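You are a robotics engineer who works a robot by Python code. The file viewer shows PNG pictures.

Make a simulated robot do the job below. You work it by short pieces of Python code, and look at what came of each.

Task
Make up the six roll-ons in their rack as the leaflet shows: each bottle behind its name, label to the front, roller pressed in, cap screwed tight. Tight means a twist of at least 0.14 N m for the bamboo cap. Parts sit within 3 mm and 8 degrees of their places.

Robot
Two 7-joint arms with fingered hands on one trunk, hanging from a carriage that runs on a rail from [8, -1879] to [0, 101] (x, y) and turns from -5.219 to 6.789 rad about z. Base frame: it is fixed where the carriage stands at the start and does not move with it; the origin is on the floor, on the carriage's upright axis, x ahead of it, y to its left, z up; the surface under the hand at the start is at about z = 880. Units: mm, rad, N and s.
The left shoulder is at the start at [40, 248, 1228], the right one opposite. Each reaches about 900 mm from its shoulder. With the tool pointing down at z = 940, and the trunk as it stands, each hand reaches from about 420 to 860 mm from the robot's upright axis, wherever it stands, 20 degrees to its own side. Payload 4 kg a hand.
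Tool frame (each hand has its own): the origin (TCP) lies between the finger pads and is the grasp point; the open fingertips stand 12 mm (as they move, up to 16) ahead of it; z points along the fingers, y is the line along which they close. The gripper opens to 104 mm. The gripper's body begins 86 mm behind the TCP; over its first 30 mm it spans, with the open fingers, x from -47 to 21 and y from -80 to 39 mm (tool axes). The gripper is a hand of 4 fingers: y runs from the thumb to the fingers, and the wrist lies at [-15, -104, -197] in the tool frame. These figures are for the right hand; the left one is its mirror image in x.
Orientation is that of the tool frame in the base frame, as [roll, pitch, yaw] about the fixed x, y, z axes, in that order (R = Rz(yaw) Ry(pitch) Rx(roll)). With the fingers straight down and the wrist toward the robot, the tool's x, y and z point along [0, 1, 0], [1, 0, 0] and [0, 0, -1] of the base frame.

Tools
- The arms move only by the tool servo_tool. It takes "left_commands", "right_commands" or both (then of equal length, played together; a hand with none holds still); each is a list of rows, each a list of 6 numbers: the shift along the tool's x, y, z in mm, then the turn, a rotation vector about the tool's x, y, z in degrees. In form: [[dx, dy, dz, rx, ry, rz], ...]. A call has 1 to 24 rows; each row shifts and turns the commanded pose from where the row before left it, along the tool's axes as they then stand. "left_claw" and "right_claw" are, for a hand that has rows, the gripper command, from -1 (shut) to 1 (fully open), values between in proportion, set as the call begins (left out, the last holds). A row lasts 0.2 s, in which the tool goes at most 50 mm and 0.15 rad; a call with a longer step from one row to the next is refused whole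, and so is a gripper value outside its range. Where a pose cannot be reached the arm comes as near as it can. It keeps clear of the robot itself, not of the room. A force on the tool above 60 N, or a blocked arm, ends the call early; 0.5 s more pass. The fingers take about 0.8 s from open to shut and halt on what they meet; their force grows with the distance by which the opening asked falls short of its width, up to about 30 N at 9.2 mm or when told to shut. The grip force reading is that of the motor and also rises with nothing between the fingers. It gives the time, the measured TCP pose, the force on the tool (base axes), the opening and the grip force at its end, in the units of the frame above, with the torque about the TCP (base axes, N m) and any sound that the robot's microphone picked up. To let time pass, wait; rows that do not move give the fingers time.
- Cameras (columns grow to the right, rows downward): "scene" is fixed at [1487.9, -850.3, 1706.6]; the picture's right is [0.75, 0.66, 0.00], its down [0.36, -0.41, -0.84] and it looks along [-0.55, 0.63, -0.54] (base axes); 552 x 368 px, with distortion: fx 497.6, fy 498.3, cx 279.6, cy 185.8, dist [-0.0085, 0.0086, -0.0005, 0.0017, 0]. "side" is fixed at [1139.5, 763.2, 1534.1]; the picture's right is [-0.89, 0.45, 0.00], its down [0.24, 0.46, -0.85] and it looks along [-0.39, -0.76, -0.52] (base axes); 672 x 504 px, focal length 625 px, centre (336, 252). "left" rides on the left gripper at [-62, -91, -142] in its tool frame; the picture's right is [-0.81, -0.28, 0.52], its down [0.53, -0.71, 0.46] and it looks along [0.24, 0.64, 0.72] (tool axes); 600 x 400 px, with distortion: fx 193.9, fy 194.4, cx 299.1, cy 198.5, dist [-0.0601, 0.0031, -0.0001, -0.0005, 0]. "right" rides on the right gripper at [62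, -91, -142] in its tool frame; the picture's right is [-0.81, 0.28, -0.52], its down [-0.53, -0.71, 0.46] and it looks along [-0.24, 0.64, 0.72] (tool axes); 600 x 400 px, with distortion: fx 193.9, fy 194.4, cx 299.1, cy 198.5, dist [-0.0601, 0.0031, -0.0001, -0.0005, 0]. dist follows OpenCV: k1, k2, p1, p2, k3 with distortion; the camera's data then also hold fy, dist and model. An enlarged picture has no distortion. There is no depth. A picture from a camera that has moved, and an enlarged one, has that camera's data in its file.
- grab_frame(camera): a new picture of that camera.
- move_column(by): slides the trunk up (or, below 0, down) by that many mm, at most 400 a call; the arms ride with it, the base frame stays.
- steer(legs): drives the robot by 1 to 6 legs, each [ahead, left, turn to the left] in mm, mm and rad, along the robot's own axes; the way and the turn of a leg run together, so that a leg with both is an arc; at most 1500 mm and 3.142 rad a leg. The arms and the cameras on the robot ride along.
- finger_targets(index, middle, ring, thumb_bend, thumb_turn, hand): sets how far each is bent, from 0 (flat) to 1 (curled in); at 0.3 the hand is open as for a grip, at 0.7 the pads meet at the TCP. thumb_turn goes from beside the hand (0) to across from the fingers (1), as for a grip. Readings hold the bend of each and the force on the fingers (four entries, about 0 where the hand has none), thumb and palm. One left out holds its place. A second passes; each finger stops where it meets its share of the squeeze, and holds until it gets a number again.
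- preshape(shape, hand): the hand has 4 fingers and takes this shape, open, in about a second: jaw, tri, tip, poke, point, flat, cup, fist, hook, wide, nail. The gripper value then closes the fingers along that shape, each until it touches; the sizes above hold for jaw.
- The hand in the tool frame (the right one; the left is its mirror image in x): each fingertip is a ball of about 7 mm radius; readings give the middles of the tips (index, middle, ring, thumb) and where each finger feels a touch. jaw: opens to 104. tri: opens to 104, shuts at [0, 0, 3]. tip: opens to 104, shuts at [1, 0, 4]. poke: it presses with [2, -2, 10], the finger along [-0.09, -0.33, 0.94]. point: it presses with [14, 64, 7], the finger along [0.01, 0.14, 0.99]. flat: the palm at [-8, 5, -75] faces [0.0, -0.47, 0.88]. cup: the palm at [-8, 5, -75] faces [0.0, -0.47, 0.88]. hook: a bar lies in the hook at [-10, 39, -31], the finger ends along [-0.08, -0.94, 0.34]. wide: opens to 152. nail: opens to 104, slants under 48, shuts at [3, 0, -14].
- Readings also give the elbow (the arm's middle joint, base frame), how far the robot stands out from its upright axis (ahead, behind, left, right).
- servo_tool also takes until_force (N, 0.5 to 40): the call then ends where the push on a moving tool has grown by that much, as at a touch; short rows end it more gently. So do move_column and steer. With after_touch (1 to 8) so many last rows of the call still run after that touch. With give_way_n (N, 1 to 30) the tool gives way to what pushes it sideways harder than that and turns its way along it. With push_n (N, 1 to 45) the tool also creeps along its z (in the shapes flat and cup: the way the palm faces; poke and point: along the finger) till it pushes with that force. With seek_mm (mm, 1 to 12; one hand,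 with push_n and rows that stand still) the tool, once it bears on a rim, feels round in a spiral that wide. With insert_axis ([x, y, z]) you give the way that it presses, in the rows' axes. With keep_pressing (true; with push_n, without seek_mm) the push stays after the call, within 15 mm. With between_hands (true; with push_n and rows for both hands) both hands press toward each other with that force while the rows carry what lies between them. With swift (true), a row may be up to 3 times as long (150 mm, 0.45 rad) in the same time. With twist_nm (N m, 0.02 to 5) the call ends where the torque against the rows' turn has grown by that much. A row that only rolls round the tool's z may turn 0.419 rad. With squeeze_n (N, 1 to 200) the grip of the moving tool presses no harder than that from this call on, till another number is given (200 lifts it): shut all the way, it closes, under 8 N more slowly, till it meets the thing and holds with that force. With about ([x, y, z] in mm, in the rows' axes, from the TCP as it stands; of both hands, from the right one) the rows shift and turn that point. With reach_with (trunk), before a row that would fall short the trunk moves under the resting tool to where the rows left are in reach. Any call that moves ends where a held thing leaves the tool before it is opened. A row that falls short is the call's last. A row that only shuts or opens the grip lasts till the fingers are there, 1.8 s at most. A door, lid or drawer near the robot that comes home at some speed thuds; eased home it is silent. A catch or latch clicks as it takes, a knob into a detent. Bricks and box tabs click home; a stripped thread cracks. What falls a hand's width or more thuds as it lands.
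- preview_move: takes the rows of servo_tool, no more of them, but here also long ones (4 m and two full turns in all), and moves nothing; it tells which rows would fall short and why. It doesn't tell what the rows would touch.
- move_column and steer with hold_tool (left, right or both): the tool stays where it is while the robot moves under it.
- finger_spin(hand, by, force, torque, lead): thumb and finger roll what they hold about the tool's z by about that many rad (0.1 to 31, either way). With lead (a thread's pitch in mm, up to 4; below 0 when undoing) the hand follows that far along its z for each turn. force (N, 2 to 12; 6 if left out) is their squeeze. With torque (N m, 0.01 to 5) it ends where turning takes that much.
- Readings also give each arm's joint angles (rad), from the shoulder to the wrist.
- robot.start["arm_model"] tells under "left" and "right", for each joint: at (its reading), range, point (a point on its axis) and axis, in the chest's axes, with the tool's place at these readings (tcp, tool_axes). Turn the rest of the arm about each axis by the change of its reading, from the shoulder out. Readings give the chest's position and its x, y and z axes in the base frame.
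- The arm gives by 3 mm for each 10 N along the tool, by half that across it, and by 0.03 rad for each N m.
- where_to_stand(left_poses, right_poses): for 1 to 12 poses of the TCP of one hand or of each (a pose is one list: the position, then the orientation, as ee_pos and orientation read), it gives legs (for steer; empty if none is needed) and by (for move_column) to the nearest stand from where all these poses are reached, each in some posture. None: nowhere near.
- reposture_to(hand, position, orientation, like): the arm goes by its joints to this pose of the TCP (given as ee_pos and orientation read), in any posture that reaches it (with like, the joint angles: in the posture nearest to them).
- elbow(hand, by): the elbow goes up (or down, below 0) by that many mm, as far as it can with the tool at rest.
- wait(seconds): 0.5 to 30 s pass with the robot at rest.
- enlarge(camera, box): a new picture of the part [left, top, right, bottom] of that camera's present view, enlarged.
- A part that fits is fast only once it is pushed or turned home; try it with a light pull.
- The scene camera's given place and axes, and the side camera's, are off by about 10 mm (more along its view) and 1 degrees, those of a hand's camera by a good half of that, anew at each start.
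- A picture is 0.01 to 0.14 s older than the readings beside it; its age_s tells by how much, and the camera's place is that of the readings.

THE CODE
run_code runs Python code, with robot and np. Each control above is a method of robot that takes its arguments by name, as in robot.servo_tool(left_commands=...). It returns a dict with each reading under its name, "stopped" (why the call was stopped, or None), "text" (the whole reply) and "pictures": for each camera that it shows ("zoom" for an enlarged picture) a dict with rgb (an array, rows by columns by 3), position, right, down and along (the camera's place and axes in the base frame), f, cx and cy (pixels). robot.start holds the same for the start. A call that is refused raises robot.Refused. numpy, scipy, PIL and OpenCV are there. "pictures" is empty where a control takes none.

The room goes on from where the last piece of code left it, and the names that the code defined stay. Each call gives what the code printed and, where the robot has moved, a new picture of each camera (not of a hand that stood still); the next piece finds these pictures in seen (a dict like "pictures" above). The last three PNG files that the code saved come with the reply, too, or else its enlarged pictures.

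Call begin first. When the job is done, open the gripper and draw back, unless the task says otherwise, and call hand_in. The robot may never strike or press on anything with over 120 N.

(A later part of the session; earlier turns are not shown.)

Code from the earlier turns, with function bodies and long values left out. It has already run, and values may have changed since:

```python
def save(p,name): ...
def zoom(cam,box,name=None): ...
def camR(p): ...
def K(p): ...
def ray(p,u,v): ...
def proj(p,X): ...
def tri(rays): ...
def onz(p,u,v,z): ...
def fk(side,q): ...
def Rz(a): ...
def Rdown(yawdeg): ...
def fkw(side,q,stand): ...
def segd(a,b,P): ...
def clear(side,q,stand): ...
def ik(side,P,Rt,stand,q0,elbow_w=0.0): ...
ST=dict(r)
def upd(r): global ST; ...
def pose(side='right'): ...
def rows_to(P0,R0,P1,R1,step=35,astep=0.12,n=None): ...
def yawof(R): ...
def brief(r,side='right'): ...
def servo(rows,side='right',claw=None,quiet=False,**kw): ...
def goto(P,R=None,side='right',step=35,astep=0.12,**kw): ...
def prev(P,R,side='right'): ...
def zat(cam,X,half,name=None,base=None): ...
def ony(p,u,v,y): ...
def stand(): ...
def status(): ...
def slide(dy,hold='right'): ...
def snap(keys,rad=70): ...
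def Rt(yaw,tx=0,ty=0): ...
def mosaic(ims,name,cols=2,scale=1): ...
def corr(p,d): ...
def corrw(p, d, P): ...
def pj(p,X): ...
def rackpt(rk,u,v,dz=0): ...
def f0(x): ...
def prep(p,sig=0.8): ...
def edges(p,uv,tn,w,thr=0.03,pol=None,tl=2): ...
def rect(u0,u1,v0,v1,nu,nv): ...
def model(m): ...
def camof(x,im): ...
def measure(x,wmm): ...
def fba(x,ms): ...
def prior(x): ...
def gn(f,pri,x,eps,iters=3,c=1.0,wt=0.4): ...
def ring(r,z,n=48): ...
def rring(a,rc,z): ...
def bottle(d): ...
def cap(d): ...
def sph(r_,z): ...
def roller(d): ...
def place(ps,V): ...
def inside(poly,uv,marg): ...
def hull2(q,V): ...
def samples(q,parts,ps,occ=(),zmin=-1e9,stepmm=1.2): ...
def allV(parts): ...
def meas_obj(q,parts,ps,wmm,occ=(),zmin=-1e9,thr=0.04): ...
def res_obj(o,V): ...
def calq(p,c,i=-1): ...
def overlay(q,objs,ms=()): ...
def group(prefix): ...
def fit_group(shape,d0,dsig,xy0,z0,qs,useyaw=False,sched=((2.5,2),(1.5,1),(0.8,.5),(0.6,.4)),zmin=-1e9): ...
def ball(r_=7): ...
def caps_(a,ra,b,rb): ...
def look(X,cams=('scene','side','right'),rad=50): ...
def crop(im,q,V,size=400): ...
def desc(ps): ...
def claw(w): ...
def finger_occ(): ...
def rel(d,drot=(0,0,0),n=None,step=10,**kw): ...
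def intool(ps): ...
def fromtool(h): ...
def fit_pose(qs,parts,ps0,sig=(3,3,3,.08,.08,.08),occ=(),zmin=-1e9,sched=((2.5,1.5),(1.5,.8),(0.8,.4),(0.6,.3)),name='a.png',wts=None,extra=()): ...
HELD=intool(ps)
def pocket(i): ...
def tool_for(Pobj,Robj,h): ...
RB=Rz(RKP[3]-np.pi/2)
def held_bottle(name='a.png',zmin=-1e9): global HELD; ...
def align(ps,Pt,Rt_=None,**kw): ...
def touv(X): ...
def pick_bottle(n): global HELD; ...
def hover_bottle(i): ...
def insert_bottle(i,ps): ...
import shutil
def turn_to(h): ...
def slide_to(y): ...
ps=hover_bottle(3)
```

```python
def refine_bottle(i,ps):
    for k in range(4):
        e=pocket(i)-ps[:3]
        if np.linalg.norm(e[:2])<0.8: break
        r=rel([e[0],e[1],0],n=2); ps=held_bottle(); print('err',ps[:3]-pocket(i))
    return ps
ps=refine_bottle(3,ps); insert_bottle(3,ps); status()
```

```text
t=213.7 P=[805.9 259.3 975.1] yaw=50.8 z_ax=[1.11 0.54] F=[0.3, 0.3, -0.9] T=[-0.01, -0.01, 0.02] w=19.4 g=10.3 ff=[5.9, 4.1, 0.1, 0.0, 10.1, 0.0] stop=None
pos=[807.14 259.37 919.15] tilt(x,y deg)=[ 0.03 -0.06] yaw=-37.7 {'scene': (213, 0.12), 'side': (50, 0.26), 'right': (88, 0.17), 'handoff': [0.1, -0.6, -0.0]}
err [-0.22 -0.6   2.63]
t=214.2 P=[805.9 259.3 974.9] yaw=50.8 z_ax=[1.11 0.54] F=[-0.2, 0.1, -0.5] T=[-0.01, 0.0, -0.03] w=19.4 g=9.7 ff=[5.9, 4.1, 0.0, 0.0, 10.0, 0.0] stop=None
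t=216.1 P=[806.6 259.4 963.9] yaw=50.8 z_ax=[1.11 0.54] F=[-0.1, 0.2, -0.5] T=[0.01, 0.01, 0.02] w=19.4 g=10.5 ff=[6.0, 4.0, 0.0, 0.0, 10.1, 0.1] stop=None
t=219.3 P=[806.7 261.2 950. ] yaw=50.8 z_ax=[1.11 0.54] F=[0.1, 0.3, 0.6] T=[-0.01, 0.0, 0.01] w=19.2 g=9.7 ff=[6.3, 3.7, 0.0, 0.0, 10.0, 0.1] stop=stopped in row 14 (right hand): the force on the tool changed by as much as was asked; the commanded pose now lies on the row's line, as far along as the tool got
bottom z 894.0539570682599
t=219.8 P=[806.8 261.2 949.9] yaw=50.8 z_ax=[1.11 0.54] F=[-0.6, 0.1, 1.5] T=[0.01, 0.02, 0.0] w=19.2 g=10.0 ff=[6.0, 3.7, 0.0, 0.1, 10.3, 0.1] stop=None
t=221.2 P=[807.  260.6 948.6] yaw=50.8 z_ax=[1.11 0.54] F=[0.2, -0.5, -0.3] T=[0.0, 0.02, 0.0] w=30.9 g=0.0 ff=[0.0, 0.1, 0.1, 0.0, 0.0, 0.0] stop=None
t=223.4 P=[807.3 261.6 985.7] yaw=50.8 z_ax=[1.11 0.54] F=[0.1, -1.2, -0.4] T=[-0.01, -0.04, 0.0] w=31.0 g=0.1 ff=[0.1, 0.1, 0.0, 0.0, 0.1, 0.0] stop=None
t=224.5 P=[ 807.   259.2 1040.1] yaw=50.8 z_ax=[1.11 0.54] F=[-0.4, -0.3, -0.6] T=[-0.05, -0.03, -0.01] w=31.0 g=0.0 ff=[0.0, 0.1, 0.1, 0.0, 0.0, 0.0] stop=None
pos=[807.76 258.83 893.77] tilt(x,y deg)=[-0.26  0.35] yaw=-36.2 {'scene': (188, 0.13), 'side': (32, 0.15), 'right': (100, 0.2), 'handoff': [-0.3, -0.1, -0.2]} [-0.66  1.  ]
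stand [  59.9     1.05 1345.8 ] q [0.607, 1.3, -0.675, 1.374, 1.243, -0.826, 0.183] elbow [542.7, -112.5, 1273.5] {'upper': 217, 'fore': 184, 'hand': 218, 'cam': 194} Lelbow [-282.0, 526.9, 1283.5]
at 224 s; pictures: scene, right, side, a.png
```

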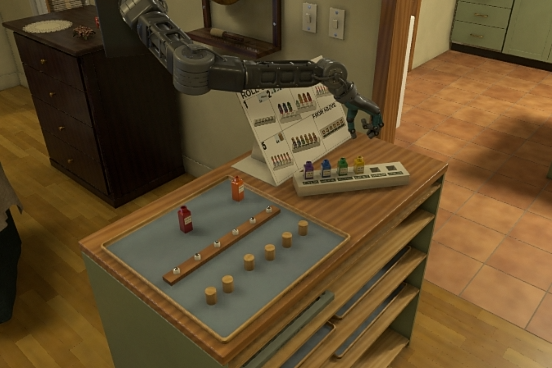

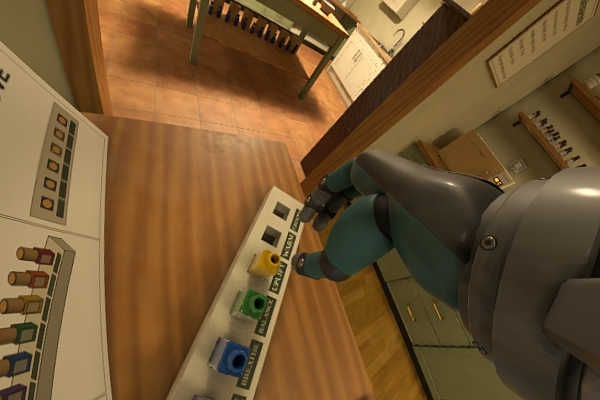

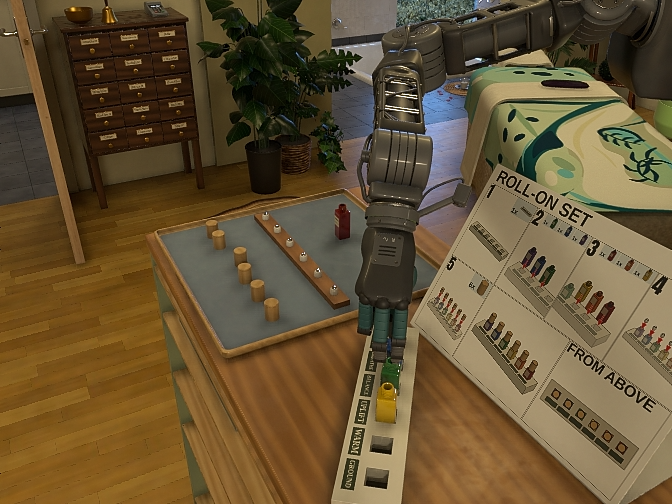

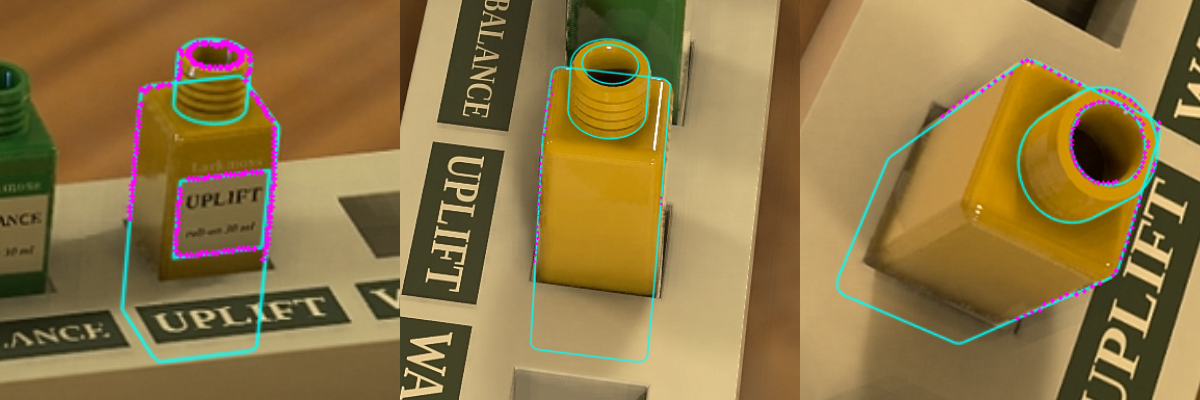

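```python
r=goto((780,80,1046),Rt(56)); turn_to(0.75); r=goto((700,-70,1035),Rt(75)); slide_to(-40)
ps=pick_bottle('orange')
r=goto((700,-60,1044),Rt(72)); slide_to(70); r=goto((790,100,1046),Rt(56)); turn_to(1.12)
ps=hover_bottle(4); ps=refine_bottle(4,ps)
```

```text
t=226.2 P=[ 779.6   81.8 1047.5] yaw=55.6 z_ax=[ 0.18 -0.24] F=[-0.3, -0.7, 0.0] T=[0.0, 0.02, 0.02] w=31.0 g=0.1 ff=[0.1, 0.0, 0.0, 0.1, 0.0, 0.0] stop=None
stand [  60.      0.75 1345.8 ] q [0.663, 1.236, -0.681, 1.431, 1.421, -0.911, -0.187] elbow [473.6, -249.1, 1265.3] {'upper': 322, 'fore': 243, 'hand': 199, 'cam': 182} Lelbow [-134.4, 587.9, 1279.3]
t=230.7 P=[ 701.6  -70.1 1035.5] yaw=74.7 z_ax=[0.01 0.03] F=[-0.6, -0.1, 0.1] T=[-0.01, 0.01, 0.0] w=31.0 g=0.1 ff=[0.0, 0.0, 0.1, 0.0, 0.0, 0.0] stop=None
t=233.3 P=[ 702.1  -70.4 1034.6] yaw=75.2 z_ax=[-0.16  0.08] F=[0.5, -0.1, 0.2] T=[-0.02, 0.03, 0.01] w=31.0 g=0.1 ff=[0.1, 0.0, 0.0, 0.0, 0.0, 0.0] stop=None
stand [ -40.4     0.75 1344.8 ] q [0.363, 1.536, -0.637, 1.646, 1.922, -0.75, -0.682] elbow [444.6, -407.5, 1327.2] {'upper': 438, 'fore': 322, 'hand': 186, 'cam': 243} Lelbow [-133.9, 488.5, 1279.1]
t=234.5 P=[ 604.6  -49.1 1006.2] yaw=95.9 z_ax=[ 0.59 -0.09] F=[-0.6, 0.1, -0.1] T=[0.02, -0.01, 0.03] w=36.4 g=0.1 ff=[0.0, 0.0, 0.0, 0.0, 0.0, 0.0] stop=None
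stand [ -40.7     0.75 1344.8 ] q [0.29, 1.597, -0.698, 1.854, 2.044, -0.709, -0.988] elbow [440.3, -416.1, 1342.8] {'upper': 440, 'fore': 263, 'hand': 121, 'cam': 221} Lelbow [-133.9, 488.5, 1279.1]
t=235.6 P=[604.6 -51.4 971.7] yaw=96.0 z_ax=[-0.21 -0.17] F=[0.5, 0.5, 0.3] T=[0.01, 0.03, 0.01] w=36.4 g=0.1 ff=[0.0, 0.1, 0.1, 0.0, 0.1, 0.1] stop=None
offset [  1.15   0.71 -85.14] {'right': (149, 0.15), 'handoff': [0.0, -0.0, -0.0]}
t=236.1 P=[606.5 -50.4 973.3] yaw=96.0 z_ax=[-0.21 -0.17] F=[0.6, 0.6, 0.2] T=[-0.03, -0.01, 0.01] w=36.4 g=0.0 ff=[0.0, 0.0, 0.1, 0.0, 0.0, 0.0] stop=None
t=238.2 P=[607.  -50.2 942.6] yaw=96.0 z_ax=[-0.22 -0.06] F=[0.5, 0.4, -0.3] T=[-0.02, 0.02, -0.04] w=36.4 g=0.1 ff=[0.1, 0.0, 0.0, 0.0, 0.1, 0.1] stop=None
t=239.5 P=[607.1 -50.5 942.6] yaw=96.0 z_ax=[-0.21 -0.17] F=[0.3, 0.0, -0.5] T=[-0.01, -0.04, 0.0] w=24.2 g=9.9 ff=[4.2, 4.5, 0.0, 0.1, 8.6, 0.1] stop=None
[[8.2, 19.1, 4.8], [-7.4, 20.2, 3.5], [-25.0, -7.3, -58.7], [-0.5, -17.7, 2.4]]
t=240.4 P=[606.2 -50.8 950. ] yaw=96.0 z_ax=[-0.21 -0.17] F=[-0.4, 0.3, -0.8] T=[-0.02, -0.03, -0.01] w=24.3 g=9.8 ff=[4.5, 4.4, 0.1, 0.0, 8.8, 0.0] stop=None
t=241.9 P=[ 607.   -51.1 1037. ] yaw=95.9 z_ax=[-0.74 -0.11] F=[0.0, -0.5, -1.5] T=[-0.04, 0.04, 0.01] w=22.5 g=10.1 ff=[3.9, 4.5, 0.0, 0.0, 8.4, 0.0] stop=None
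pos=[604.84 -49.97 981.39] tilt(x,y deg)=[0.69 2.01] yaw=7.1 {'scene': (161, 0.18), 'side': (128, 0.06), 'right': (65, 0.16), 'handoff': [-0.7, 1.3, 0.5]}
t=243.2 P=[ 700.1  -59.3 1046.9] yaw=72.1 z_ax=[-0.08  0.12] F=[0.4, -0.5, -1.0] T=[0.02, -0.01, 0.01] w=22.5 g=9.8 ff=[4.0, 4.6, 0.0, 0.1, 8.4, 0.0] stop=None
t=246.0 P=[ 699.7  -59.3 1046.8] yaw=72.4 z_ax=[0.1  0.12] F=[0.0, 0.4, -0.8] T=[0.03, -0.03, -0.01] w=22.5 g=10.2 ff=[3.8, 4.5, 0.0, 0.1, 8.4, 0.0] stop=None
stand [  70.5     0.75 1345.5 ] q [0.408, 1.824, -0.915, 1.66, 2.445, -0.63, -1.094] elbow [408.2, -322.2, 1404.1] {'upper': 384, 'fore': 315, 'hand': 182, 'cam': 232} Lelbow [-133.8, 601.1, 1282.1]
t=247.6 P=[ 791.2  101.4 1044.6] yaw=55.8 z_ax=[-0.08  0.09] F=[0.2, -0.7, -0.9] T=[0.0, -0.03, 0.01] w=22.9 g=10.1 ff=[4.1, 4.9, 0.1, 0.0, 8.7, 0.1] stop=None
stand [  70.2     1.12 1345.5 ] q [0.513, 1.951, -1.182, 1.597, 2.4, -0.367, -0.623] elbow [504.9, -168.3, 1434.4] {'upper': 308, 'fore': 263, 'hand': 209, 'cam': 191} Lelbow [-315.6, 514.4, 1278.9]
t=253.1 P=[ 838.6  296.1 1044.5] yaw=51.0 z_ax=[1.52 1.24] F=[0.7, 0.0, 0.4] T=[0.01, 0.01, -0.01] w=21.9 g=9.5 ff=[3.4, 4.6, 0.0, 0.1, 8.1, 0.0] stop=None
stand [  69.7     1.12 1349.5 ] q [0.422, 1.196, -0.314, 1.239, 1.173, -0.904, 0.042] elbow [542.0, -62.7, 1244.1] {'upper': 166, 'fore': 157, 'hand': 249, 'cam': 223} Lelbow [-317.2, 515.6, 1283.0]
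t=254.8 P=[837.8 299.  981.6] yaw=51.1 z_ax=[1.12 1.57] F=[-0.2, 0.0, -0.8] T=[-0.01, -0.01, 0.0] w=21.9 g=9.7 ff=[3.5, 4.6, 0.0, 0.0, 8.1, 0.0] stop=None
stand [  70.1     1.12 1349.5 ] q [0.4, 1.107, -0.337, 1.14, 1.157, -0.805, -0.019] elbow [535.1, -49.6, 1219.2] {'upper': 141, 'fore': 129, 'hand': 219, 'cam': 193} Lelbow [-317.2, 515.6, 1283.0]
pos=[837.38 301.47 923.91] tilt(x,y deg)=[-1.22  0.44] yaw=-38.3 {'scene': (216, 0.15), 'side': (52, 0.43), 'right': (64, 0.11), 'handoff': [-0.0, 0.0, -0.1]}
t=255.6 P=[841.1 298.8 977.2] yaw=51.7 z_ax=[-0.1   2.09] F=[1.3, 0.9, -0.3] T=[0.0, -0.04, 0.02] w=21.9 g=9.9 ff=[3.5, 4.5, 0.1, 0.0, 8.0, 0.0] stop=None
pos=[838.63 301.87 919.52] tilt(x,y deg)=[ 0.17 -0.13] yaw=-38.0 {'scene': (215, 0.12), 'side': (50, 0.27), 'right': (67, 0.06), 'handoff': [0.3, 0.5, 0.2]}
err [-0.52  0.79  3.  ]
t=256.2 P=[841.  298.  975.9] yaw=51.7 z_ax=[-0.1   2.09] F=[0.0, 0.1, -0.9] T=[0.01, -0.02, -0.02] w=21.9 g=10.3 ff=[3.5, 4.6, 0.0, 0.1, 8.2, 0.0] stop=None
pos=[838.87 301.64 919.53] tilt(x,y deg)=[ 0.22 -0.25] yaw=-37.8 {'scene': (208, 0.12), 'side': (48, 0.13), 'right': (66, 0.17), 'handoff': [0.9, -0.4, 0.3]}
err [-0.29  0.56  3.01]
at 256 s; pictures: scene, right, left, side, a.png
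```

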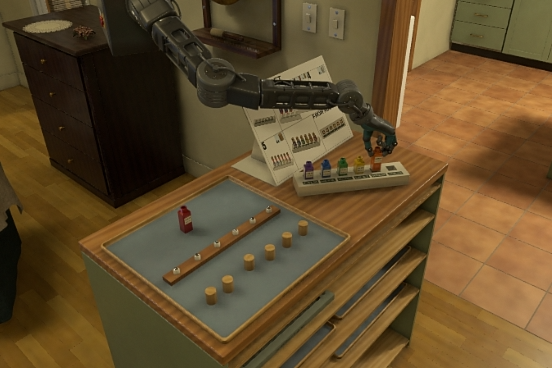

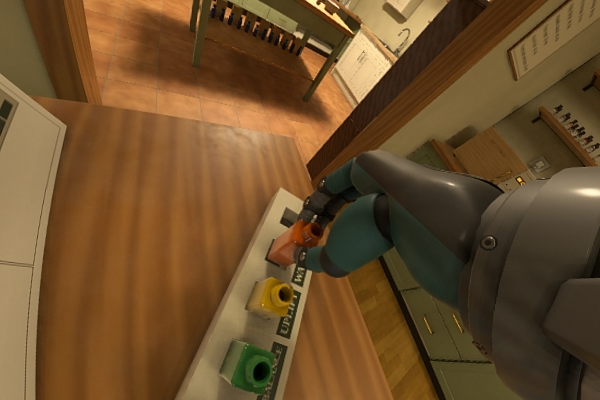

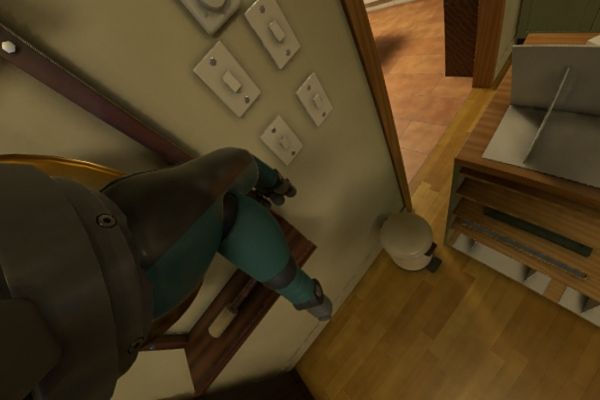

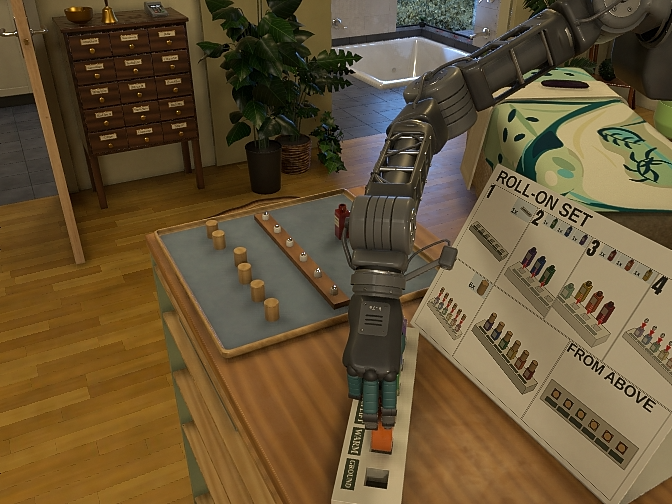

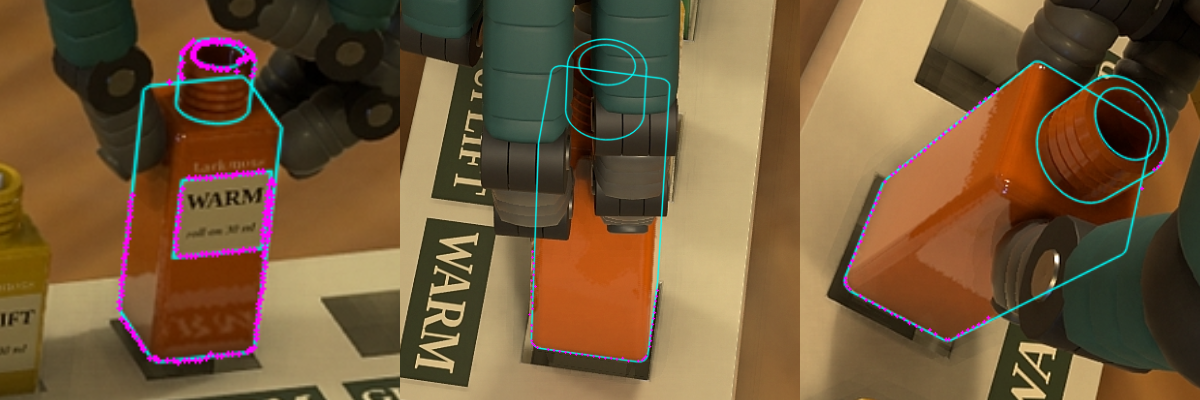

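```python
insert_bottle(4,ps); status(); shutil.copy('a.png','b.png')
r=goto((790,100,1046),Rt(56)); turn_to(0.75); r=goto((700,-100,1035),Rt(72)); slide_to(-150)
ps=pick_bottle('red')
r=goto((700,-80,1044),Rt(70)); slide_to(90); r=goto((810,150,1048),Rt(54)); turn_to(1.2)
r=upd(robot.move_column(by=30,hold_tool='right')); status()
r=upd(robot.elbow(hand='right',by=60)); status()
P1,R1=tool_for(pocket(5)+[0,0,-23],RB,HELD); prev(P1,R1)
```

```text
t=256.7 P=[841.1 297.9 975.9] yaw=51.7 z_ax=[-0.1   2.09] F=[-0.7, -0.1, -1.0] T=[-0.01, 0.0, 0.0] w=21.9 g=10.4 ff=[3.4, 4.6, 0.1, 0.0, 8.2, 0.1] stop=None
t=258.4 P=[840.4 296.8 966.8] yaw=51.7 z_ax=[-0.1   2.09] F=[0.3, 0.3, -1.8] T=[0.01, -0.02, -0.01] w=22.0 g=10.5 ff=[3.8, 4.1, 0.0, 0.0, 7.9, 0.0] stop=None
t=261.9 P=[840.8 297.4 950.6] yaw=51.7 z_ax=[-0.1   2.09] F=[-0.8, -0.1, 1.4] T=[0.0, -0.01, -0.01] w=22.7 g=9.5 ff=[4.6, 4.2, 0.0, 0.1, 8.9, 0.0] stop=stopped in row 14 (right hand): the force on the tool changed by as much as was asked; the commanded pose now lies on the row's line, as far along as the tool got
bottom z 894.233408568722
t=262.2 P=[840.8 297.4 950.6] yaw=51.7 z_ax=[-0.1   2.09] F=[-1.1, -0.6, 0.8] T=[0.01, 0.02, 0.0] w=22.7 g=10.3 ff=[4.5, 4.3, 0.0, 0.0, 8.8, 0.0] stop=None
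t=263.6 P=[841.9 297.4 948.8] yaw=51.7 z_ax=[-0.1   2.09] F=[0.5, 0.0, 0.6] T=[0.0, 0.02, 0.05] w=32.3 g=0.0 ff=[0.0, 0.1, 0.1, 0.0, 0.0, 0.1] stop=None
t=265.8 P=[840.8 298.2 986.2] yaw=51.7 z_ax=[-0.11  2.17] F=[0.2, 0.6, -0.1] T=[-0.01, -0.01, 0.01] w=32.3 g=0.0 ff=[0.1, 0.0, 0.1, 0.1, 0.0, 0.0] stop=None
t=266.9 P=[ 841.2  297.3 1041.4] yaw=51.7 z_ax=[-0.11  2.17] F=[0.4, -0.1, -0.6] T=[-0.01, 0.03, 0.0] w=32.3 g=0.1 ff=[0.0, 0.0, 0.0, 0.1, 0.0, 0.1] stop=None
pos=[839.95 300.6  893.91] tilt(x,y deg)=[ 0.08 -0.05] yaw=-36.6 {'scene': (195, 0.11), 'side': (33, 0.32), 'right': (100, 0.2), 'handoff': [-0.0, -0.5, -0.1]} [0.11 0.92]
stand [  70.1     1.12 1349.5 ] q [0.443, 1.164, -0.293, 1.187, 1.206, -0.923, -0.03] elbow [541.8, -55.5, 1236.5] {'upper': 157, 'fore': 151, 'hand': 250, 'cam': 229} Lelbow [-317.2, 515.6, 1283.0]
t=268.6 P=[ 788.7  101.5 1047.4] yaw=55.9 z_ax=[0.32 0.17] F=[-1.4, -0.2, -0.6] T=[-0.02, 0.0, 0.02] w=32.2 g=0.0 ff=[0.0, 0.0, 0.1, 0.0, 0.1, 0.0] stop=None
stand [  70.4     0.75 1348.7 ] q [0.557, 1.093, -0.428, 1.374, 1.283, -1.035, -0.244] elbow [468.4, -215.8, 1226.7] {'upper': 288, 'fore': 224, 'hand': 208, 'cam': 190} Lelbow [-133.7, 599.0, 1284.1]
t=274.3 P=[ 698.6 -100.  1033.8] yaw=71.6 z_ax=[0.23 0.14] F=[0.2, 0.5, -0.1] T=[-0.01, -0.02, 0.02] w=32.2 g=0.0 ff=[0.0, 0.1, 0.1, 0.0, 0.0, 0.1] stop=None
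t=279.4 P=[ 698.1  -99.7 1033.4] yaw=71.7 z_ax=[0.08 0.07] F=[-0.1, 0.0, 0.0] T=[-0.01, 0.0, 0.01] w=32.2 g=0.2 ff=[0.0, 0.0, 0.0, 0.1, 0.0, 0.0] stop=None
stand [-152.1     0.75 1349.3 ] q [0.452, 1.267, -0.552, 1.646, 1.497, -0.895, -0.346] elbow [458.2, -479.1, 1258.9] {'upper': 509, 'fore': 339, 'hand': 208, 'cam': 262} Lelbow [-133.7, 375.4, 1282.6]
t=280.8 P=[ 605.3 -241.8 1005.6] yaw=86.9 z_ax=[0.24 0.14] F=[-0.3, -0.1, -0.2] T=[0.0, -0.02, -0.03] w=37.5 g=0.1 ff=[0.1, 0.1, 0.1, 0.0, 0.0, 0.0] stop=None
stand [-152.2     0.75 1349.3 ] q [0.318, 1.857, -0.956, 1.906, 2.494, -0.504, -1.309] elbow [417.5, -540.9, 1419.5] {'upper': 518, 'fore': 437, 'hand': 312, 'cam': 400} Lelbow [-133.7, 375.4, 1282.6]
t=281.8 P=[ 606.6 -244.6  973.2] yaw=86.9 z_ax=[-0.31 -0.36] F=[1.3, 0.9, -0.3] T=[-0.02, 0.0, -0.03] w=37.5 g=0.1 ff=[0.0, 0.1, 0.0, 0.1, 0.1, 0.0] stop=None
offset [ -1.09   2.85 -86.64] {'right': (150, 0.14), 'handoff': [-0.0, 0.0, 0.0]}
t=282.3 P=[ 605.5 -240.2  974.1] yaw=86.9 z_ax=[-0.31 -0.36] F=[-0.5, -0.2, 0.4] T=[-0.03, -0.01, -0.01] w=37.5 g=0.2 ff=[0.0, 0.1, 0.0, 0.0, 0.1, 0.1] stop=None
t=284.2 P=[ 604.1 -240.5  944.7] yaw=86.9 z_ax=[-0.31 -0.36] F=[0.2, -0.5, -1.1] T=[0.0, 0.0, 0.02] w=37.5 g=0.0 ff=[0.1, 0.0, 0.0, 0.1, 0.0, 0.1] stop=None
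t=285.7 P=[ 604.2 -240.6  944.6] yaw=86.9 z_ax=[-0.31 -0.36] F=[0.6, -0.2, 0.0] T=[0.01, 0.0, -0.02] w=23.9 g=10.3 ff=[1.9, 1.4, 0.0, 0.0, 3.3, 0.1] stop=None
[[9.0, 17.8, 4.3], [-7.8, 19.7, 3.4], [-24.7, -6.7, -56.1], [-0.1, -20.3, 3.5]]
t=286.6 P=[ 604.9 -240.7  952. ] yaw=86.9 z_ax=[-0.31 -0.36] F=[0.6, 0.6, 0.0] T=[0.02, 0.0, 0.01] w=22.1 g=10.4 ff=[4.6, 4.2, 0.0, 0.0, 8.8, 0.0] stop=None
t=288.1 P=[ 604.3 -239.9 1038.4] yaw=86.9 z_ax=[-0.31 -0.36] F=[-0.2, -0.2, -0.5] T=[0.0, -0.02, -0.03] w=22.1 g=9.7 ff=[4.6, 4.3, 0.0, 0.0, 8.8, 0.1] stop=None
pos=[ 604.31 -240.2   982.38] tilt(x,y deg)=[ 1.07 -0.43] yaw=-0.8 {'scene': (183, 0.27), 'side': (128, 0.13), 'right': (79, 0.19), 'handoff': [-0.8, -0.1, -0.4]}
t=289.8 P=[ 699.4  -79.4 1043.7] yaw=70.2 z_ax=[-0.11  0.2 ] F=[-1.0, 0.6, -1.1] T=[0.01, -0.05, -0.01] w=21.7 g=10.2 ff=[4.3, 4.0, 0.0, 0.0, 8.2, 0.0] stop=None
t=292.5 P=[ 698.9  -80.8 1045. ] yaw=70.2 z_ax=[-0.02  0.29] F=[-0.1, -0.5, -1.4] T=[0.0, 0.0, 0.0] w=22.4 g=10.0 ff=[4.8, 3.9, 0.0, 0.0, 8.7, 0.1] stop=None
stand [ -64.      0.75 1348.9 ] q [-0.045, 1.489, -0.171, 1.703, 1.745, -0.763, -0.469] elbow [441.8, -433.7, 1316.2] {'upper': 455, 'fore': 326, 'hand': 195, 'cam': 244} Lelbow [-138.9, 463.1, 1282.5]
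t=294.6 P=[ 809.8  150.6 1047.8] yaw=54.0 z_ax=[-0.03  0.06] F=[0.0, -0.2, -1.0] T=[0.06, -0.03, 0.04] w=23.0 g=10.0 ff=[4.5, 4.1, 0.0, 0.1, 8.5, 0.0] stop=None
stand [ -65.6    1.2 1349.8] q [-0.126, 1.677, -0.278, 1.421, 1.672, -0.548, 0.115] elbow [558.5, -208.6, 1373.0] {'upper': 327, 'fore': 264, 'hand': 226, 'cam': 206} Lelbow [-350.3, 352.7, 1282.3]
stand [ -65.6    1.2 1377.6] q [-0.11, 1.555, -0.23, 1.393, 1.539, -0.588, 0.122] elbow [560.0, -210.0, 1359.8] {'upper': 333, 'fore': 263, 'hand': 227, 'cam': 206} Lelbow [-350.0, 353.2, 1311.3]
stand [ -64.4    1.2 1372.4] q [-0.127, 1.564, -0.216, 1.395, 1.548, -0.59, 0.12] elbow [561.1, -207.1, 1358.1] {'upper': 330, 'fore': 261, 'hand': 225, 'cam': 205} Lelbow [-352.0, 355.7, 1311.1]
right hand would fall short: row 6, 7 (row 6: the arm is stretched; short by 20.0 mm and 0.0 rad; no clear posture reaches the last pose from here; with reach_with the robot looks for a place from which the rows are in reach)
right fingertips at the last pose, as now bent (base frame): [[877.0, 362.0, 949.0], [891.0, 352.0, 948.0], [889.0, 326.0, 1017.0], [861.0, 329.0, 949.0]]
at 301 s; pictures: scene, right, left, side, b.png, a.png
```

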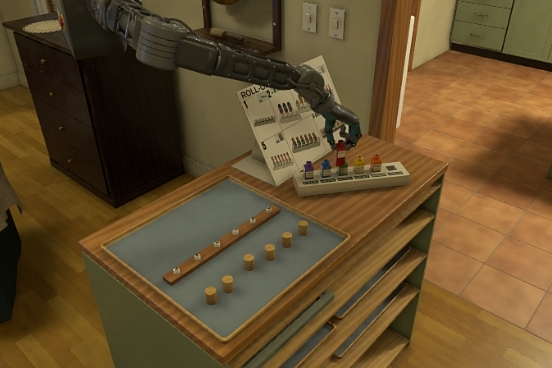

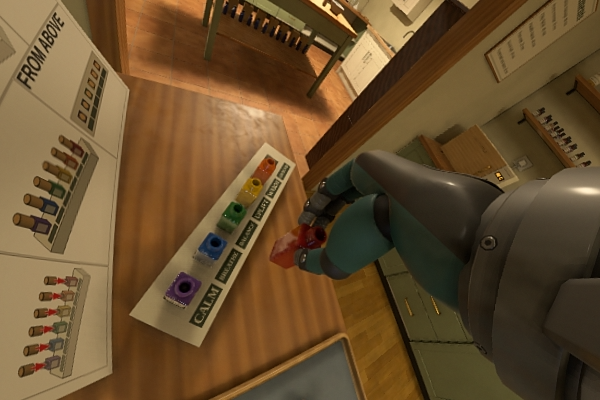

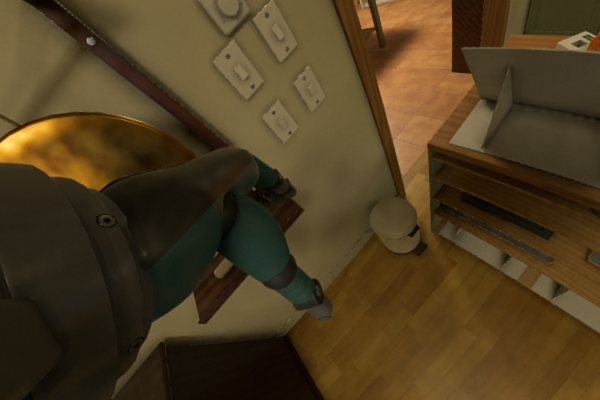

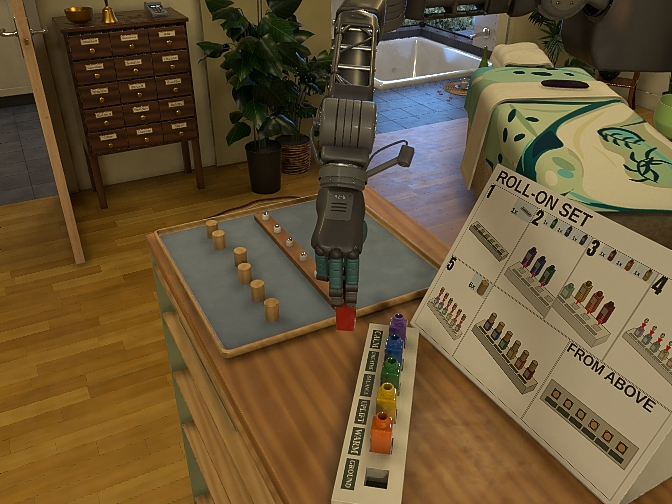

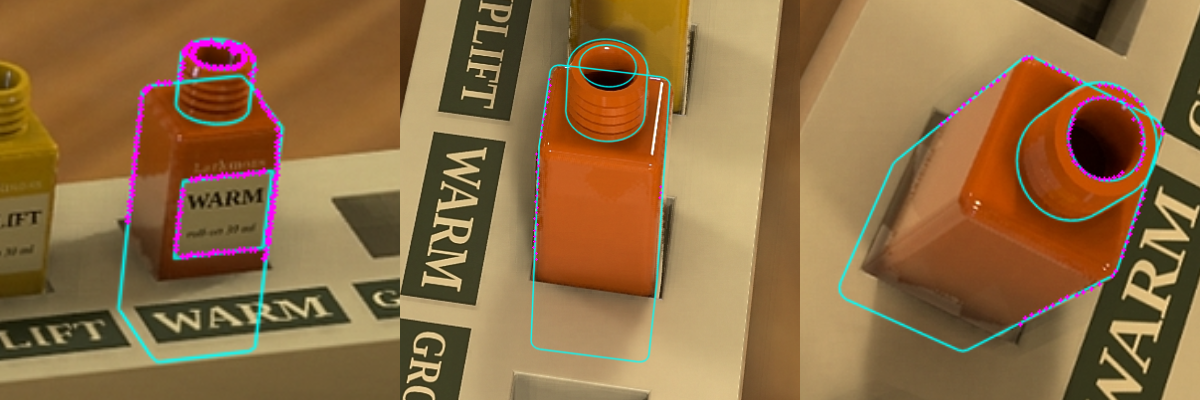

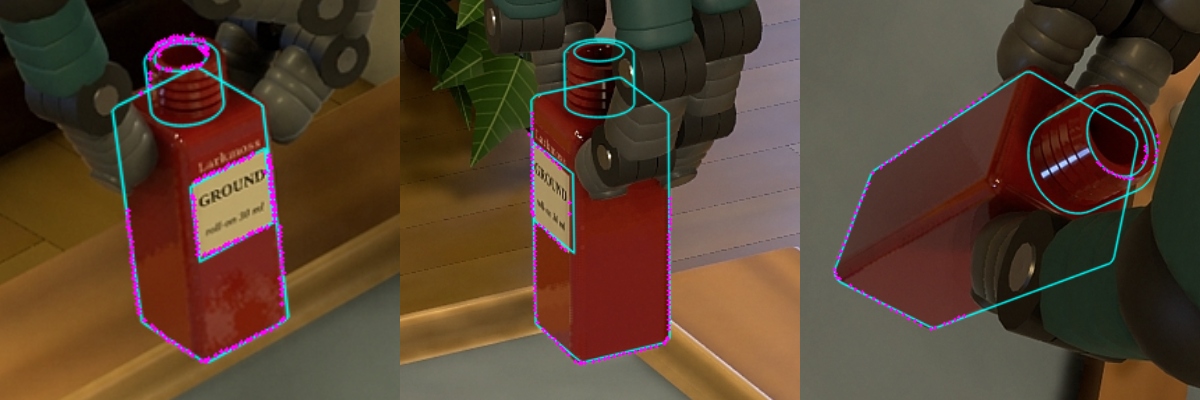

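```python
def tail(r):
    t=r['text']; i=t.find('chest axes'); print('>>',t[t.find('\n',i)+1:] if '\n' in t[i:] else '')
tail(r)
r=slide(150); tail(r)
P1,R1=tool_for(pocket(5)+[0,0,-23],RB,HELD); prev(P1,R1)
```

```text
>> 
t=305.1 P=[ 810.1  148.2 1049.5] yaw=54.0 z_ax=[-0.02 -0.03] F=[0.4, -1.0, -0.2] T=[-0.02, 0.03, 0.0] w=22.0 g=9.7 ff=[4.3, 3.3, 0.0, 0.0, 7.6, 0.0] stop=None
stand [  83.6    1.2 1379.8] q [0.508, 1.908, -1.251, 1.522, 2.442, -0.3, -0.611] elbow [527.8, -115.0, 1452.5] {'upper': 310, 'fore': 264, 'hand': 228, 'cam': 208} Lelbow [-350.1, 498.3, 1312.0]
>> 
every row is in reach
right fingertips at the last pose, as now bent (base frame): [[876.0, 361.0, 946.0], [889.0, 351.0, 945.0], [887.0, 325.0, 1015.0], [860.0, 328.0, 947.0]]
at 305 s; pictures: scene, left, side
```

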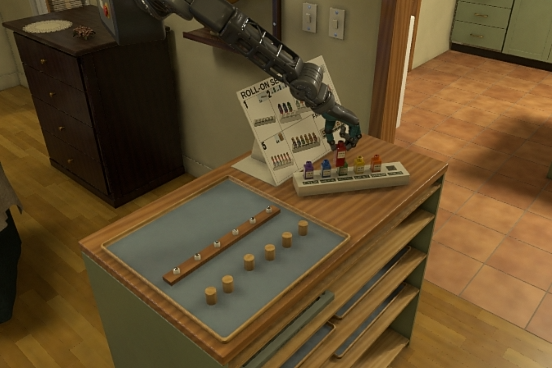

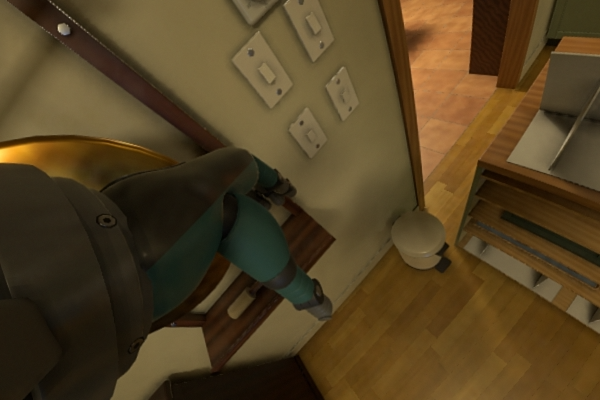

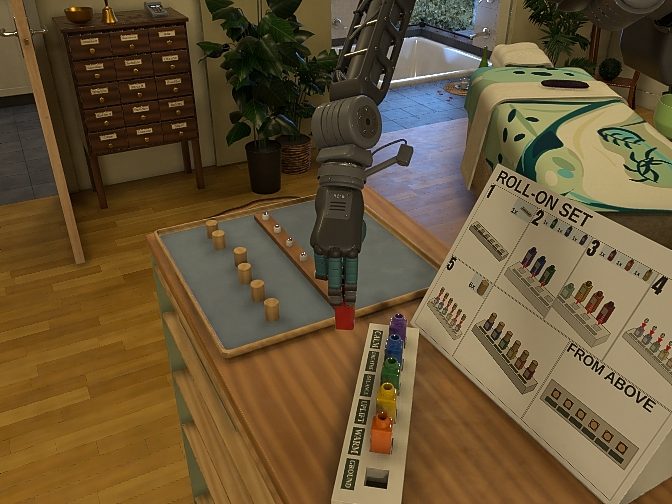

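```python
def minclear():
    c=clear('right',ST['right_joint angles'],stand()); return min(c['upper'],c['fore'])
r=goto((850,270,1046),Rt(52)); status()
P1,R1=tool_for(pocket(5)+[0,0,72],RB,HELD); r=goto(P1,R1); status()
assert minclear()>135
ps=hover_bottle(5); ps=refine_bottle(5,ps)
```

```text
t=306.4 P=[ 851.8  270.2 1046. ] yaw=52.0 z_ax=[-0.11  0.13] F=[0.8, -0.4, -0.6] T=[0.0, -0.03, -0.01] w=22.0 g=9.8 ff=[4.5, 3.2, 0.1, 0.1, 7.8, 0.1] stop=None
stand [  83.5    1.2 1379.9] q [0.258, 1.515, -0.578, 1.222, 1.686, -0.606, -0.08] elbow [558.8, -55.6, 1354.2] {'upper': 236, 'fore': 227, 'hand': 262, 'cam': 241} Lelbow [-350.1, 498.3, 1312.0]
t=307.4 P=[ 869.3  344.3 1044.1] yaw=49.8 z_ax=[ 0.39 -1.05] F=[-1.0, -1.1, -1.0] T=[0.0, 0.01, -0.03] w=22.3 g=9.9 ff=[4.5, 3.3, 0.1, 0.0, 7.7, 0.0] stop=None
stand [  83.4    1.2 1379.9] q [0.621, 1.189, -0.559, 0.983, 1.267, -0.845, -0.04] elbow [559.1, 16.5, 1287.4] {'upper': 158, 'fore': 160, 'hand': 276, 'cam': 253} Lelbow [-350.1, 498.3, 1312.0]
t=307.9 P=[ 871.3  343.3 1044.5] yaw=50.0 z_ax=[ 0.09 -1.32] F=[0.7, 0.1, -0.9] T=[0.0, 0.02, 0.01] w=22.3 g=9.5 ff=[4.5, 3.3, 0.0, 0.0, 7.7, 0.1] stop=None
stand [  83.7    1.2 1379.8] q [0.637, 1.18, -0.56, 0.969, 1.265, -0.857, -0.052] elbow [556.2, 20.3, 1285.3] {'upper': 157, 'fore': 158, 'hand': 277, 'cam': 255} Lelbow [-350.1, 498.3, 1312.0]
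t=309.6 P=[868.8 341.  983. ] yaw=50.5 z_ax=[ 0.03 -1.4 ] F=[0.1, 0.4, -0.6] T=[0.02, 0.0, -0.03] w=22.3 g=10.0 ff=[4.5, 3.2, 0.0, 0.1, 7.7, 0.0] stop=None
stand [  83.5    1.2 1379.8] q [0.606, 1.084, -0.557, 0.84, 1.279, -0.761, -0.15] elbow [547.2, 34.9, 1256.8] {'upper': 127, 'fore': 127, 'hand': 247, 'cam': 224} Lelbow [-350.1, 498.3, 1312.0]
pos=[867.47 340.58 925.54] tilt(x,y deg)=[2.15 0.58] yaw=-38.0 {'scene': (213, 0.08), 'side': (36, 0.29), 'right': (81, 0.13), 'handoff': [1.0, 0.0, 0.4]}
t=310.3 P=[869.8 343.4 978.1] yaw=50.4 z_ax=[ 2.33 -0.33] F=[-0.7, 0.0, -0.5] T=[-0.01, 0.0, 0.02] w=22.6 g=9.7 ff=[3.9, 3.9, 0.1, 0.0, 7.9, 0.0] stop=None
pos=[871.63 343.02 920.26] tilt(x,y deg)=[-0.68  0.14] yaw=-38.3 {'scene': (218, 0.13), 'side': (47, 0.37), 'right': (86, 0.11), 'handoff': [0.4, 0.5, 0.1]}
err [0.69 0.83 3.73]
t=311.1 P=[870.7 341.2 976.6] yaw=50.4 z_ax=[ 2.26 -0.41] F=[-0.1, -0.8, -0.9] T=[0.0, 0.02, 0.03] w=22.5 g=9.5 ff=[4.0, 3.9, 0.0, 0.1, 7.9, 0.0] stop=None
pos=[872.36 340.78 919.68] tilt(x,y deg)=[-1.85  0.1 ] yaw=-37.8 {'scene': (220, 0.07), 'side': (47, 0.23), 'right': (86, 0.12), 'handoff': [-0.1, -0.8, -0.3]}
err [ 1.41 -1.42  3.16]
t=311.6 P=[870.3 343.5 977. ] yaw=50.4 z_ax=[ 2.26 -0.41] F=[0.7, -0.1, -0.8] T=[-0.03, -0.05, 0.04] w=22.4 g=9.9 ff=[4.3, 2.9, 0.0, 0.1, 7.3, 0.0] stop=None
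pos=[869.74 343.01 919.43] tilt(x,y deg)=[-0.49 -0.12] yaw=-37.6 {'scene': (218, 0.1), 'side': (43, 0.37), 'right': (91, 0.14), 'handoff': [0.4, 0.4, 0.4]}
err [-1.2   0.81  2.9 ]
t=312.4 P=[870.7 344.2 977.6] yaw=50.4 z_ax=[ 2.33 -0.33] F=[-0.3, 0.4, -0.2] T=[0.01, -0.01, -0.01] w=22.4 g=9.9 ff=[4.3, 2.8, 0.0, 0.1, 7.3, 0.0] stop=None
pos=[870.94 343.74 919.94] tilt(x,y deg)=[-0.48 -0.18] yaw=-37.7 {'scene': (218, 0.08), 'side': (47, 0.13), 'right': (91, 0.13), 'handoff': [-0.4, 0.2, -0.0]}
err [0.   1.54 3.41]
t=312.8 P=[870.4 341.6 977.9] yaw=50.4 z_ax=[ 2.26 -0.41] F=[-0.1, 0.2, -0.7] T=[0.0, 0.01, -0.03] w=22.4 g=10.0 ff=[4.3, 2.9, 0.0, 0.1, 7.3, 0.0] stop=None
pos=[870.45 342.37 919.54] tilt(x,y deg)=[-0.31 -0.34] yaw=-37.5 {'scene': (219, 0.08), 'side': (47, 0.18), 'right': (93, 0.12), 'handoff': [0.7, -0.5, 0.3]}
err [-0.5   0.17  3.01]
at 313 s; pictures: scene, right, side, a.png
```

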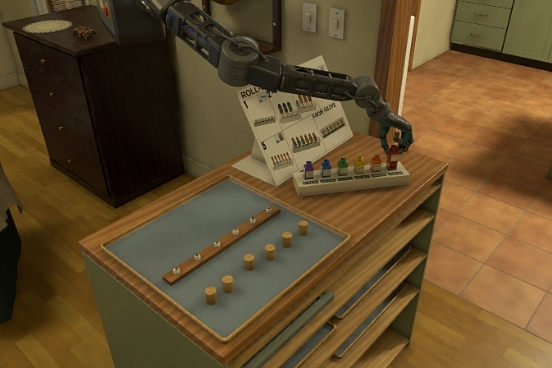

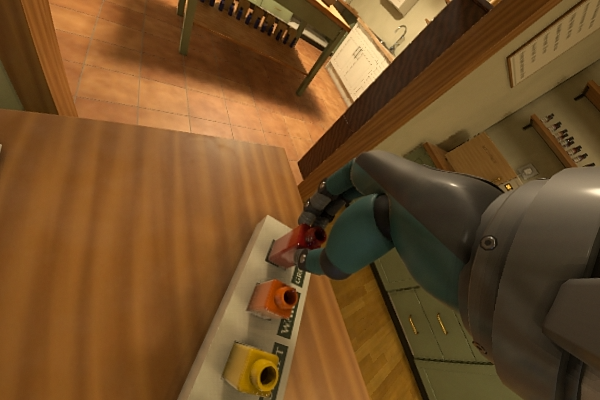

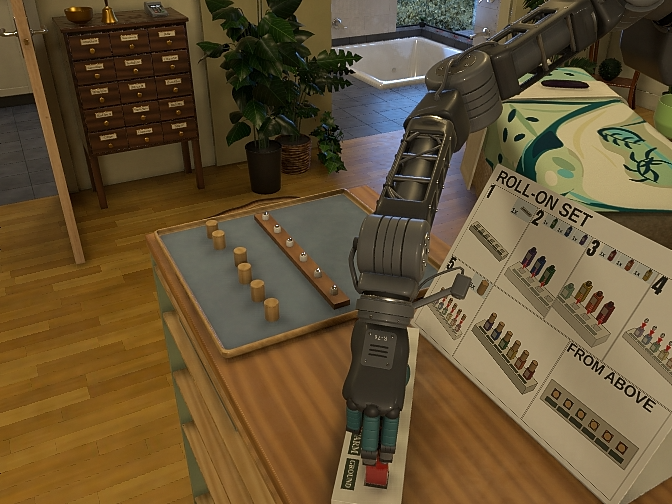

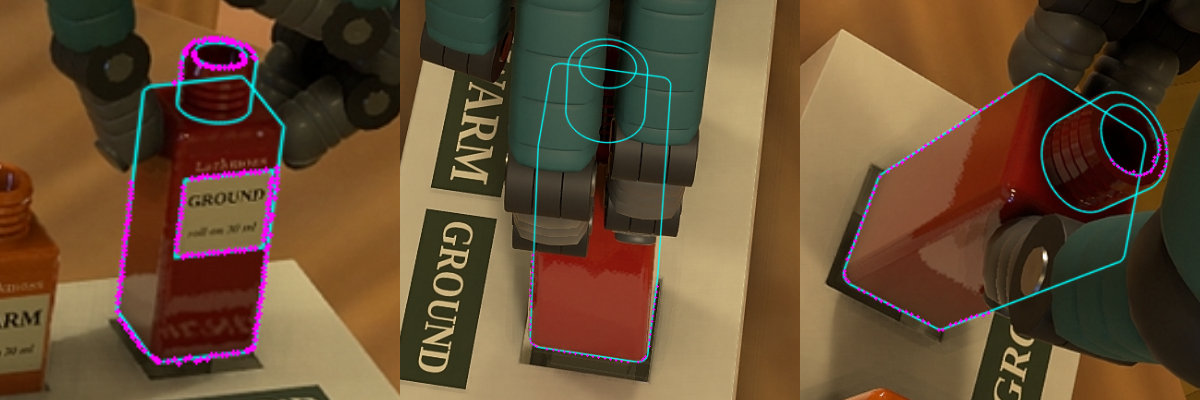

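```python
insert_bottle(5,ps); status()
r=goto((830,120,1050),Rt(50)); status()
p=zoom('scene',[290,140,415,200],'b.png'); p=zoom('side',[320,300,440,504],'c.png')
```

```text
t=313.7 P=[869.8 342.  976.4] yaw=50.4 z_ax=[ 2.33 -0.33] F=[-0.4, 0.9, -0.8] T=[0.0, -0.03, -0.02] w=22.4 g=10.0 ff=[4.3, 2.9, 0.0, 0.0, 7.1, 0.0] stop=None
t=315.4 P=[870.  341.6 966.8] yaw=50.4 z_ax=[ 2.33 -0.33] F=[-0.5, -0.2, -1.0] T=[-0.01, 0.02, -0.03] w=22.4 g=10.5 ff=[4.3, 3.0, 0.0, 0.0, 7.2, 0.0] stop=None
t=318.9 P=[872.4 342.2 950.5] yaw=50.4 z_ax=[ 2.33 -0.33] F=[0.4, 0.8, 0.8] T=[0.02, 0.03, -0.03] w=22.8 g=9.6 ff=[4.9, 3.6, 0.0, 0.1, 8.1, 0.1] stop=stopped in row 14 (right hand): the force on the tool changed by as much as was asked; the commanded pose now lies on the row's line, as far along as the tool got
bottom z 892.1372510541719
t=319.6 P=[872.8 342.4 950.3] yaw=50.6 z_ax=[ 2.09 -0.34] F=[-0.4, 1.1, 1.9] T=[0.01, 0.03, 0.02] w=22.8 g=9.8 ff=[4.8, 3.5, 0.1, 0.0, 8.3, 0.1] stop=None
t=321.1 P=[870.5 341.  950.3] yaw=50.4 z_ax=[ 2.33 -0.33] F=[-0.7, 0.7, 0.1] T=[-0.02, 0.0, 0.02] w=33.3 g=0.0 ff=[0.1, 0.0, 0.0, 0.1, 0.0, 0.0] stop=None
t=323.3 P=[872.4 341.9 987.2] yaw=50.5 z_ax=[ 2.27 -0.49] F=[-0.4, 0.1, -0.6] T=[0.01, 0.01, -0.01] w=33.3 g=0.0 ff=[0.0, 0.1, 0.0, 0.1, 0.0, 0.1] stop=None
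t=324.5 P=[ 873.1  341.7 1040.5] yaw=50.4 z_ax=[ 2.33 -0.33] F=[0.4, -1.2, -1.0] T=[-0.01, -0.05, 0.01] w=33.3 g=0.0 ff=[0.1, 0.0, 0.0, 0.1, 0.0, 0.0] stop=None
pos=[871.11 341.99 893.65] tilt(x,y deg)=[ 0.04 -0.1 ] yaw=-38.3 {'scene': (194, 0.09), 'side': (34, 0.22), 'right': (100, 0.2), 'handoff': [-0.7, 0.3, -0.4]} [-0.06  0.26]
stand [  83.6    1.2 1379.8] q [0.569, 1.19, -0.513, 1.002, 1.248, -0.806, -0.045] elbow [559.8, 11.5, 1281.5] {'upper': 156, 'fore': 158, 'hand': 277, 'cam': 249} Lelbow [-350.1, 498.3, 1312.0]
t=326.5 P=[ 829.4  119.7 1050.3] yaw=50.1 z_ax=[-0.14 -0.08] F=[-0.2, 0.1, -0.6] T=[0.03, -0.01, 0.0] w=33.3 g=0.1 ff=[0.0, 0.0, 0.0, 0.0, 0.0, 0.0] stop=None
stand [  83.7    1.2 1379.8] q [0.524, 1.916, -1.302, 1.466, 2.545, -0.309, -0.675] elbow [527.8, -116.5, 1455.6] {'upper': 311, 'fore': 275, 'hand': 244, 'cam': 222} Lelbow [-350.1, 498.3, 1312.0]
at 326 s; pictures: scene, right, side, a.png, b.png, c.png
```

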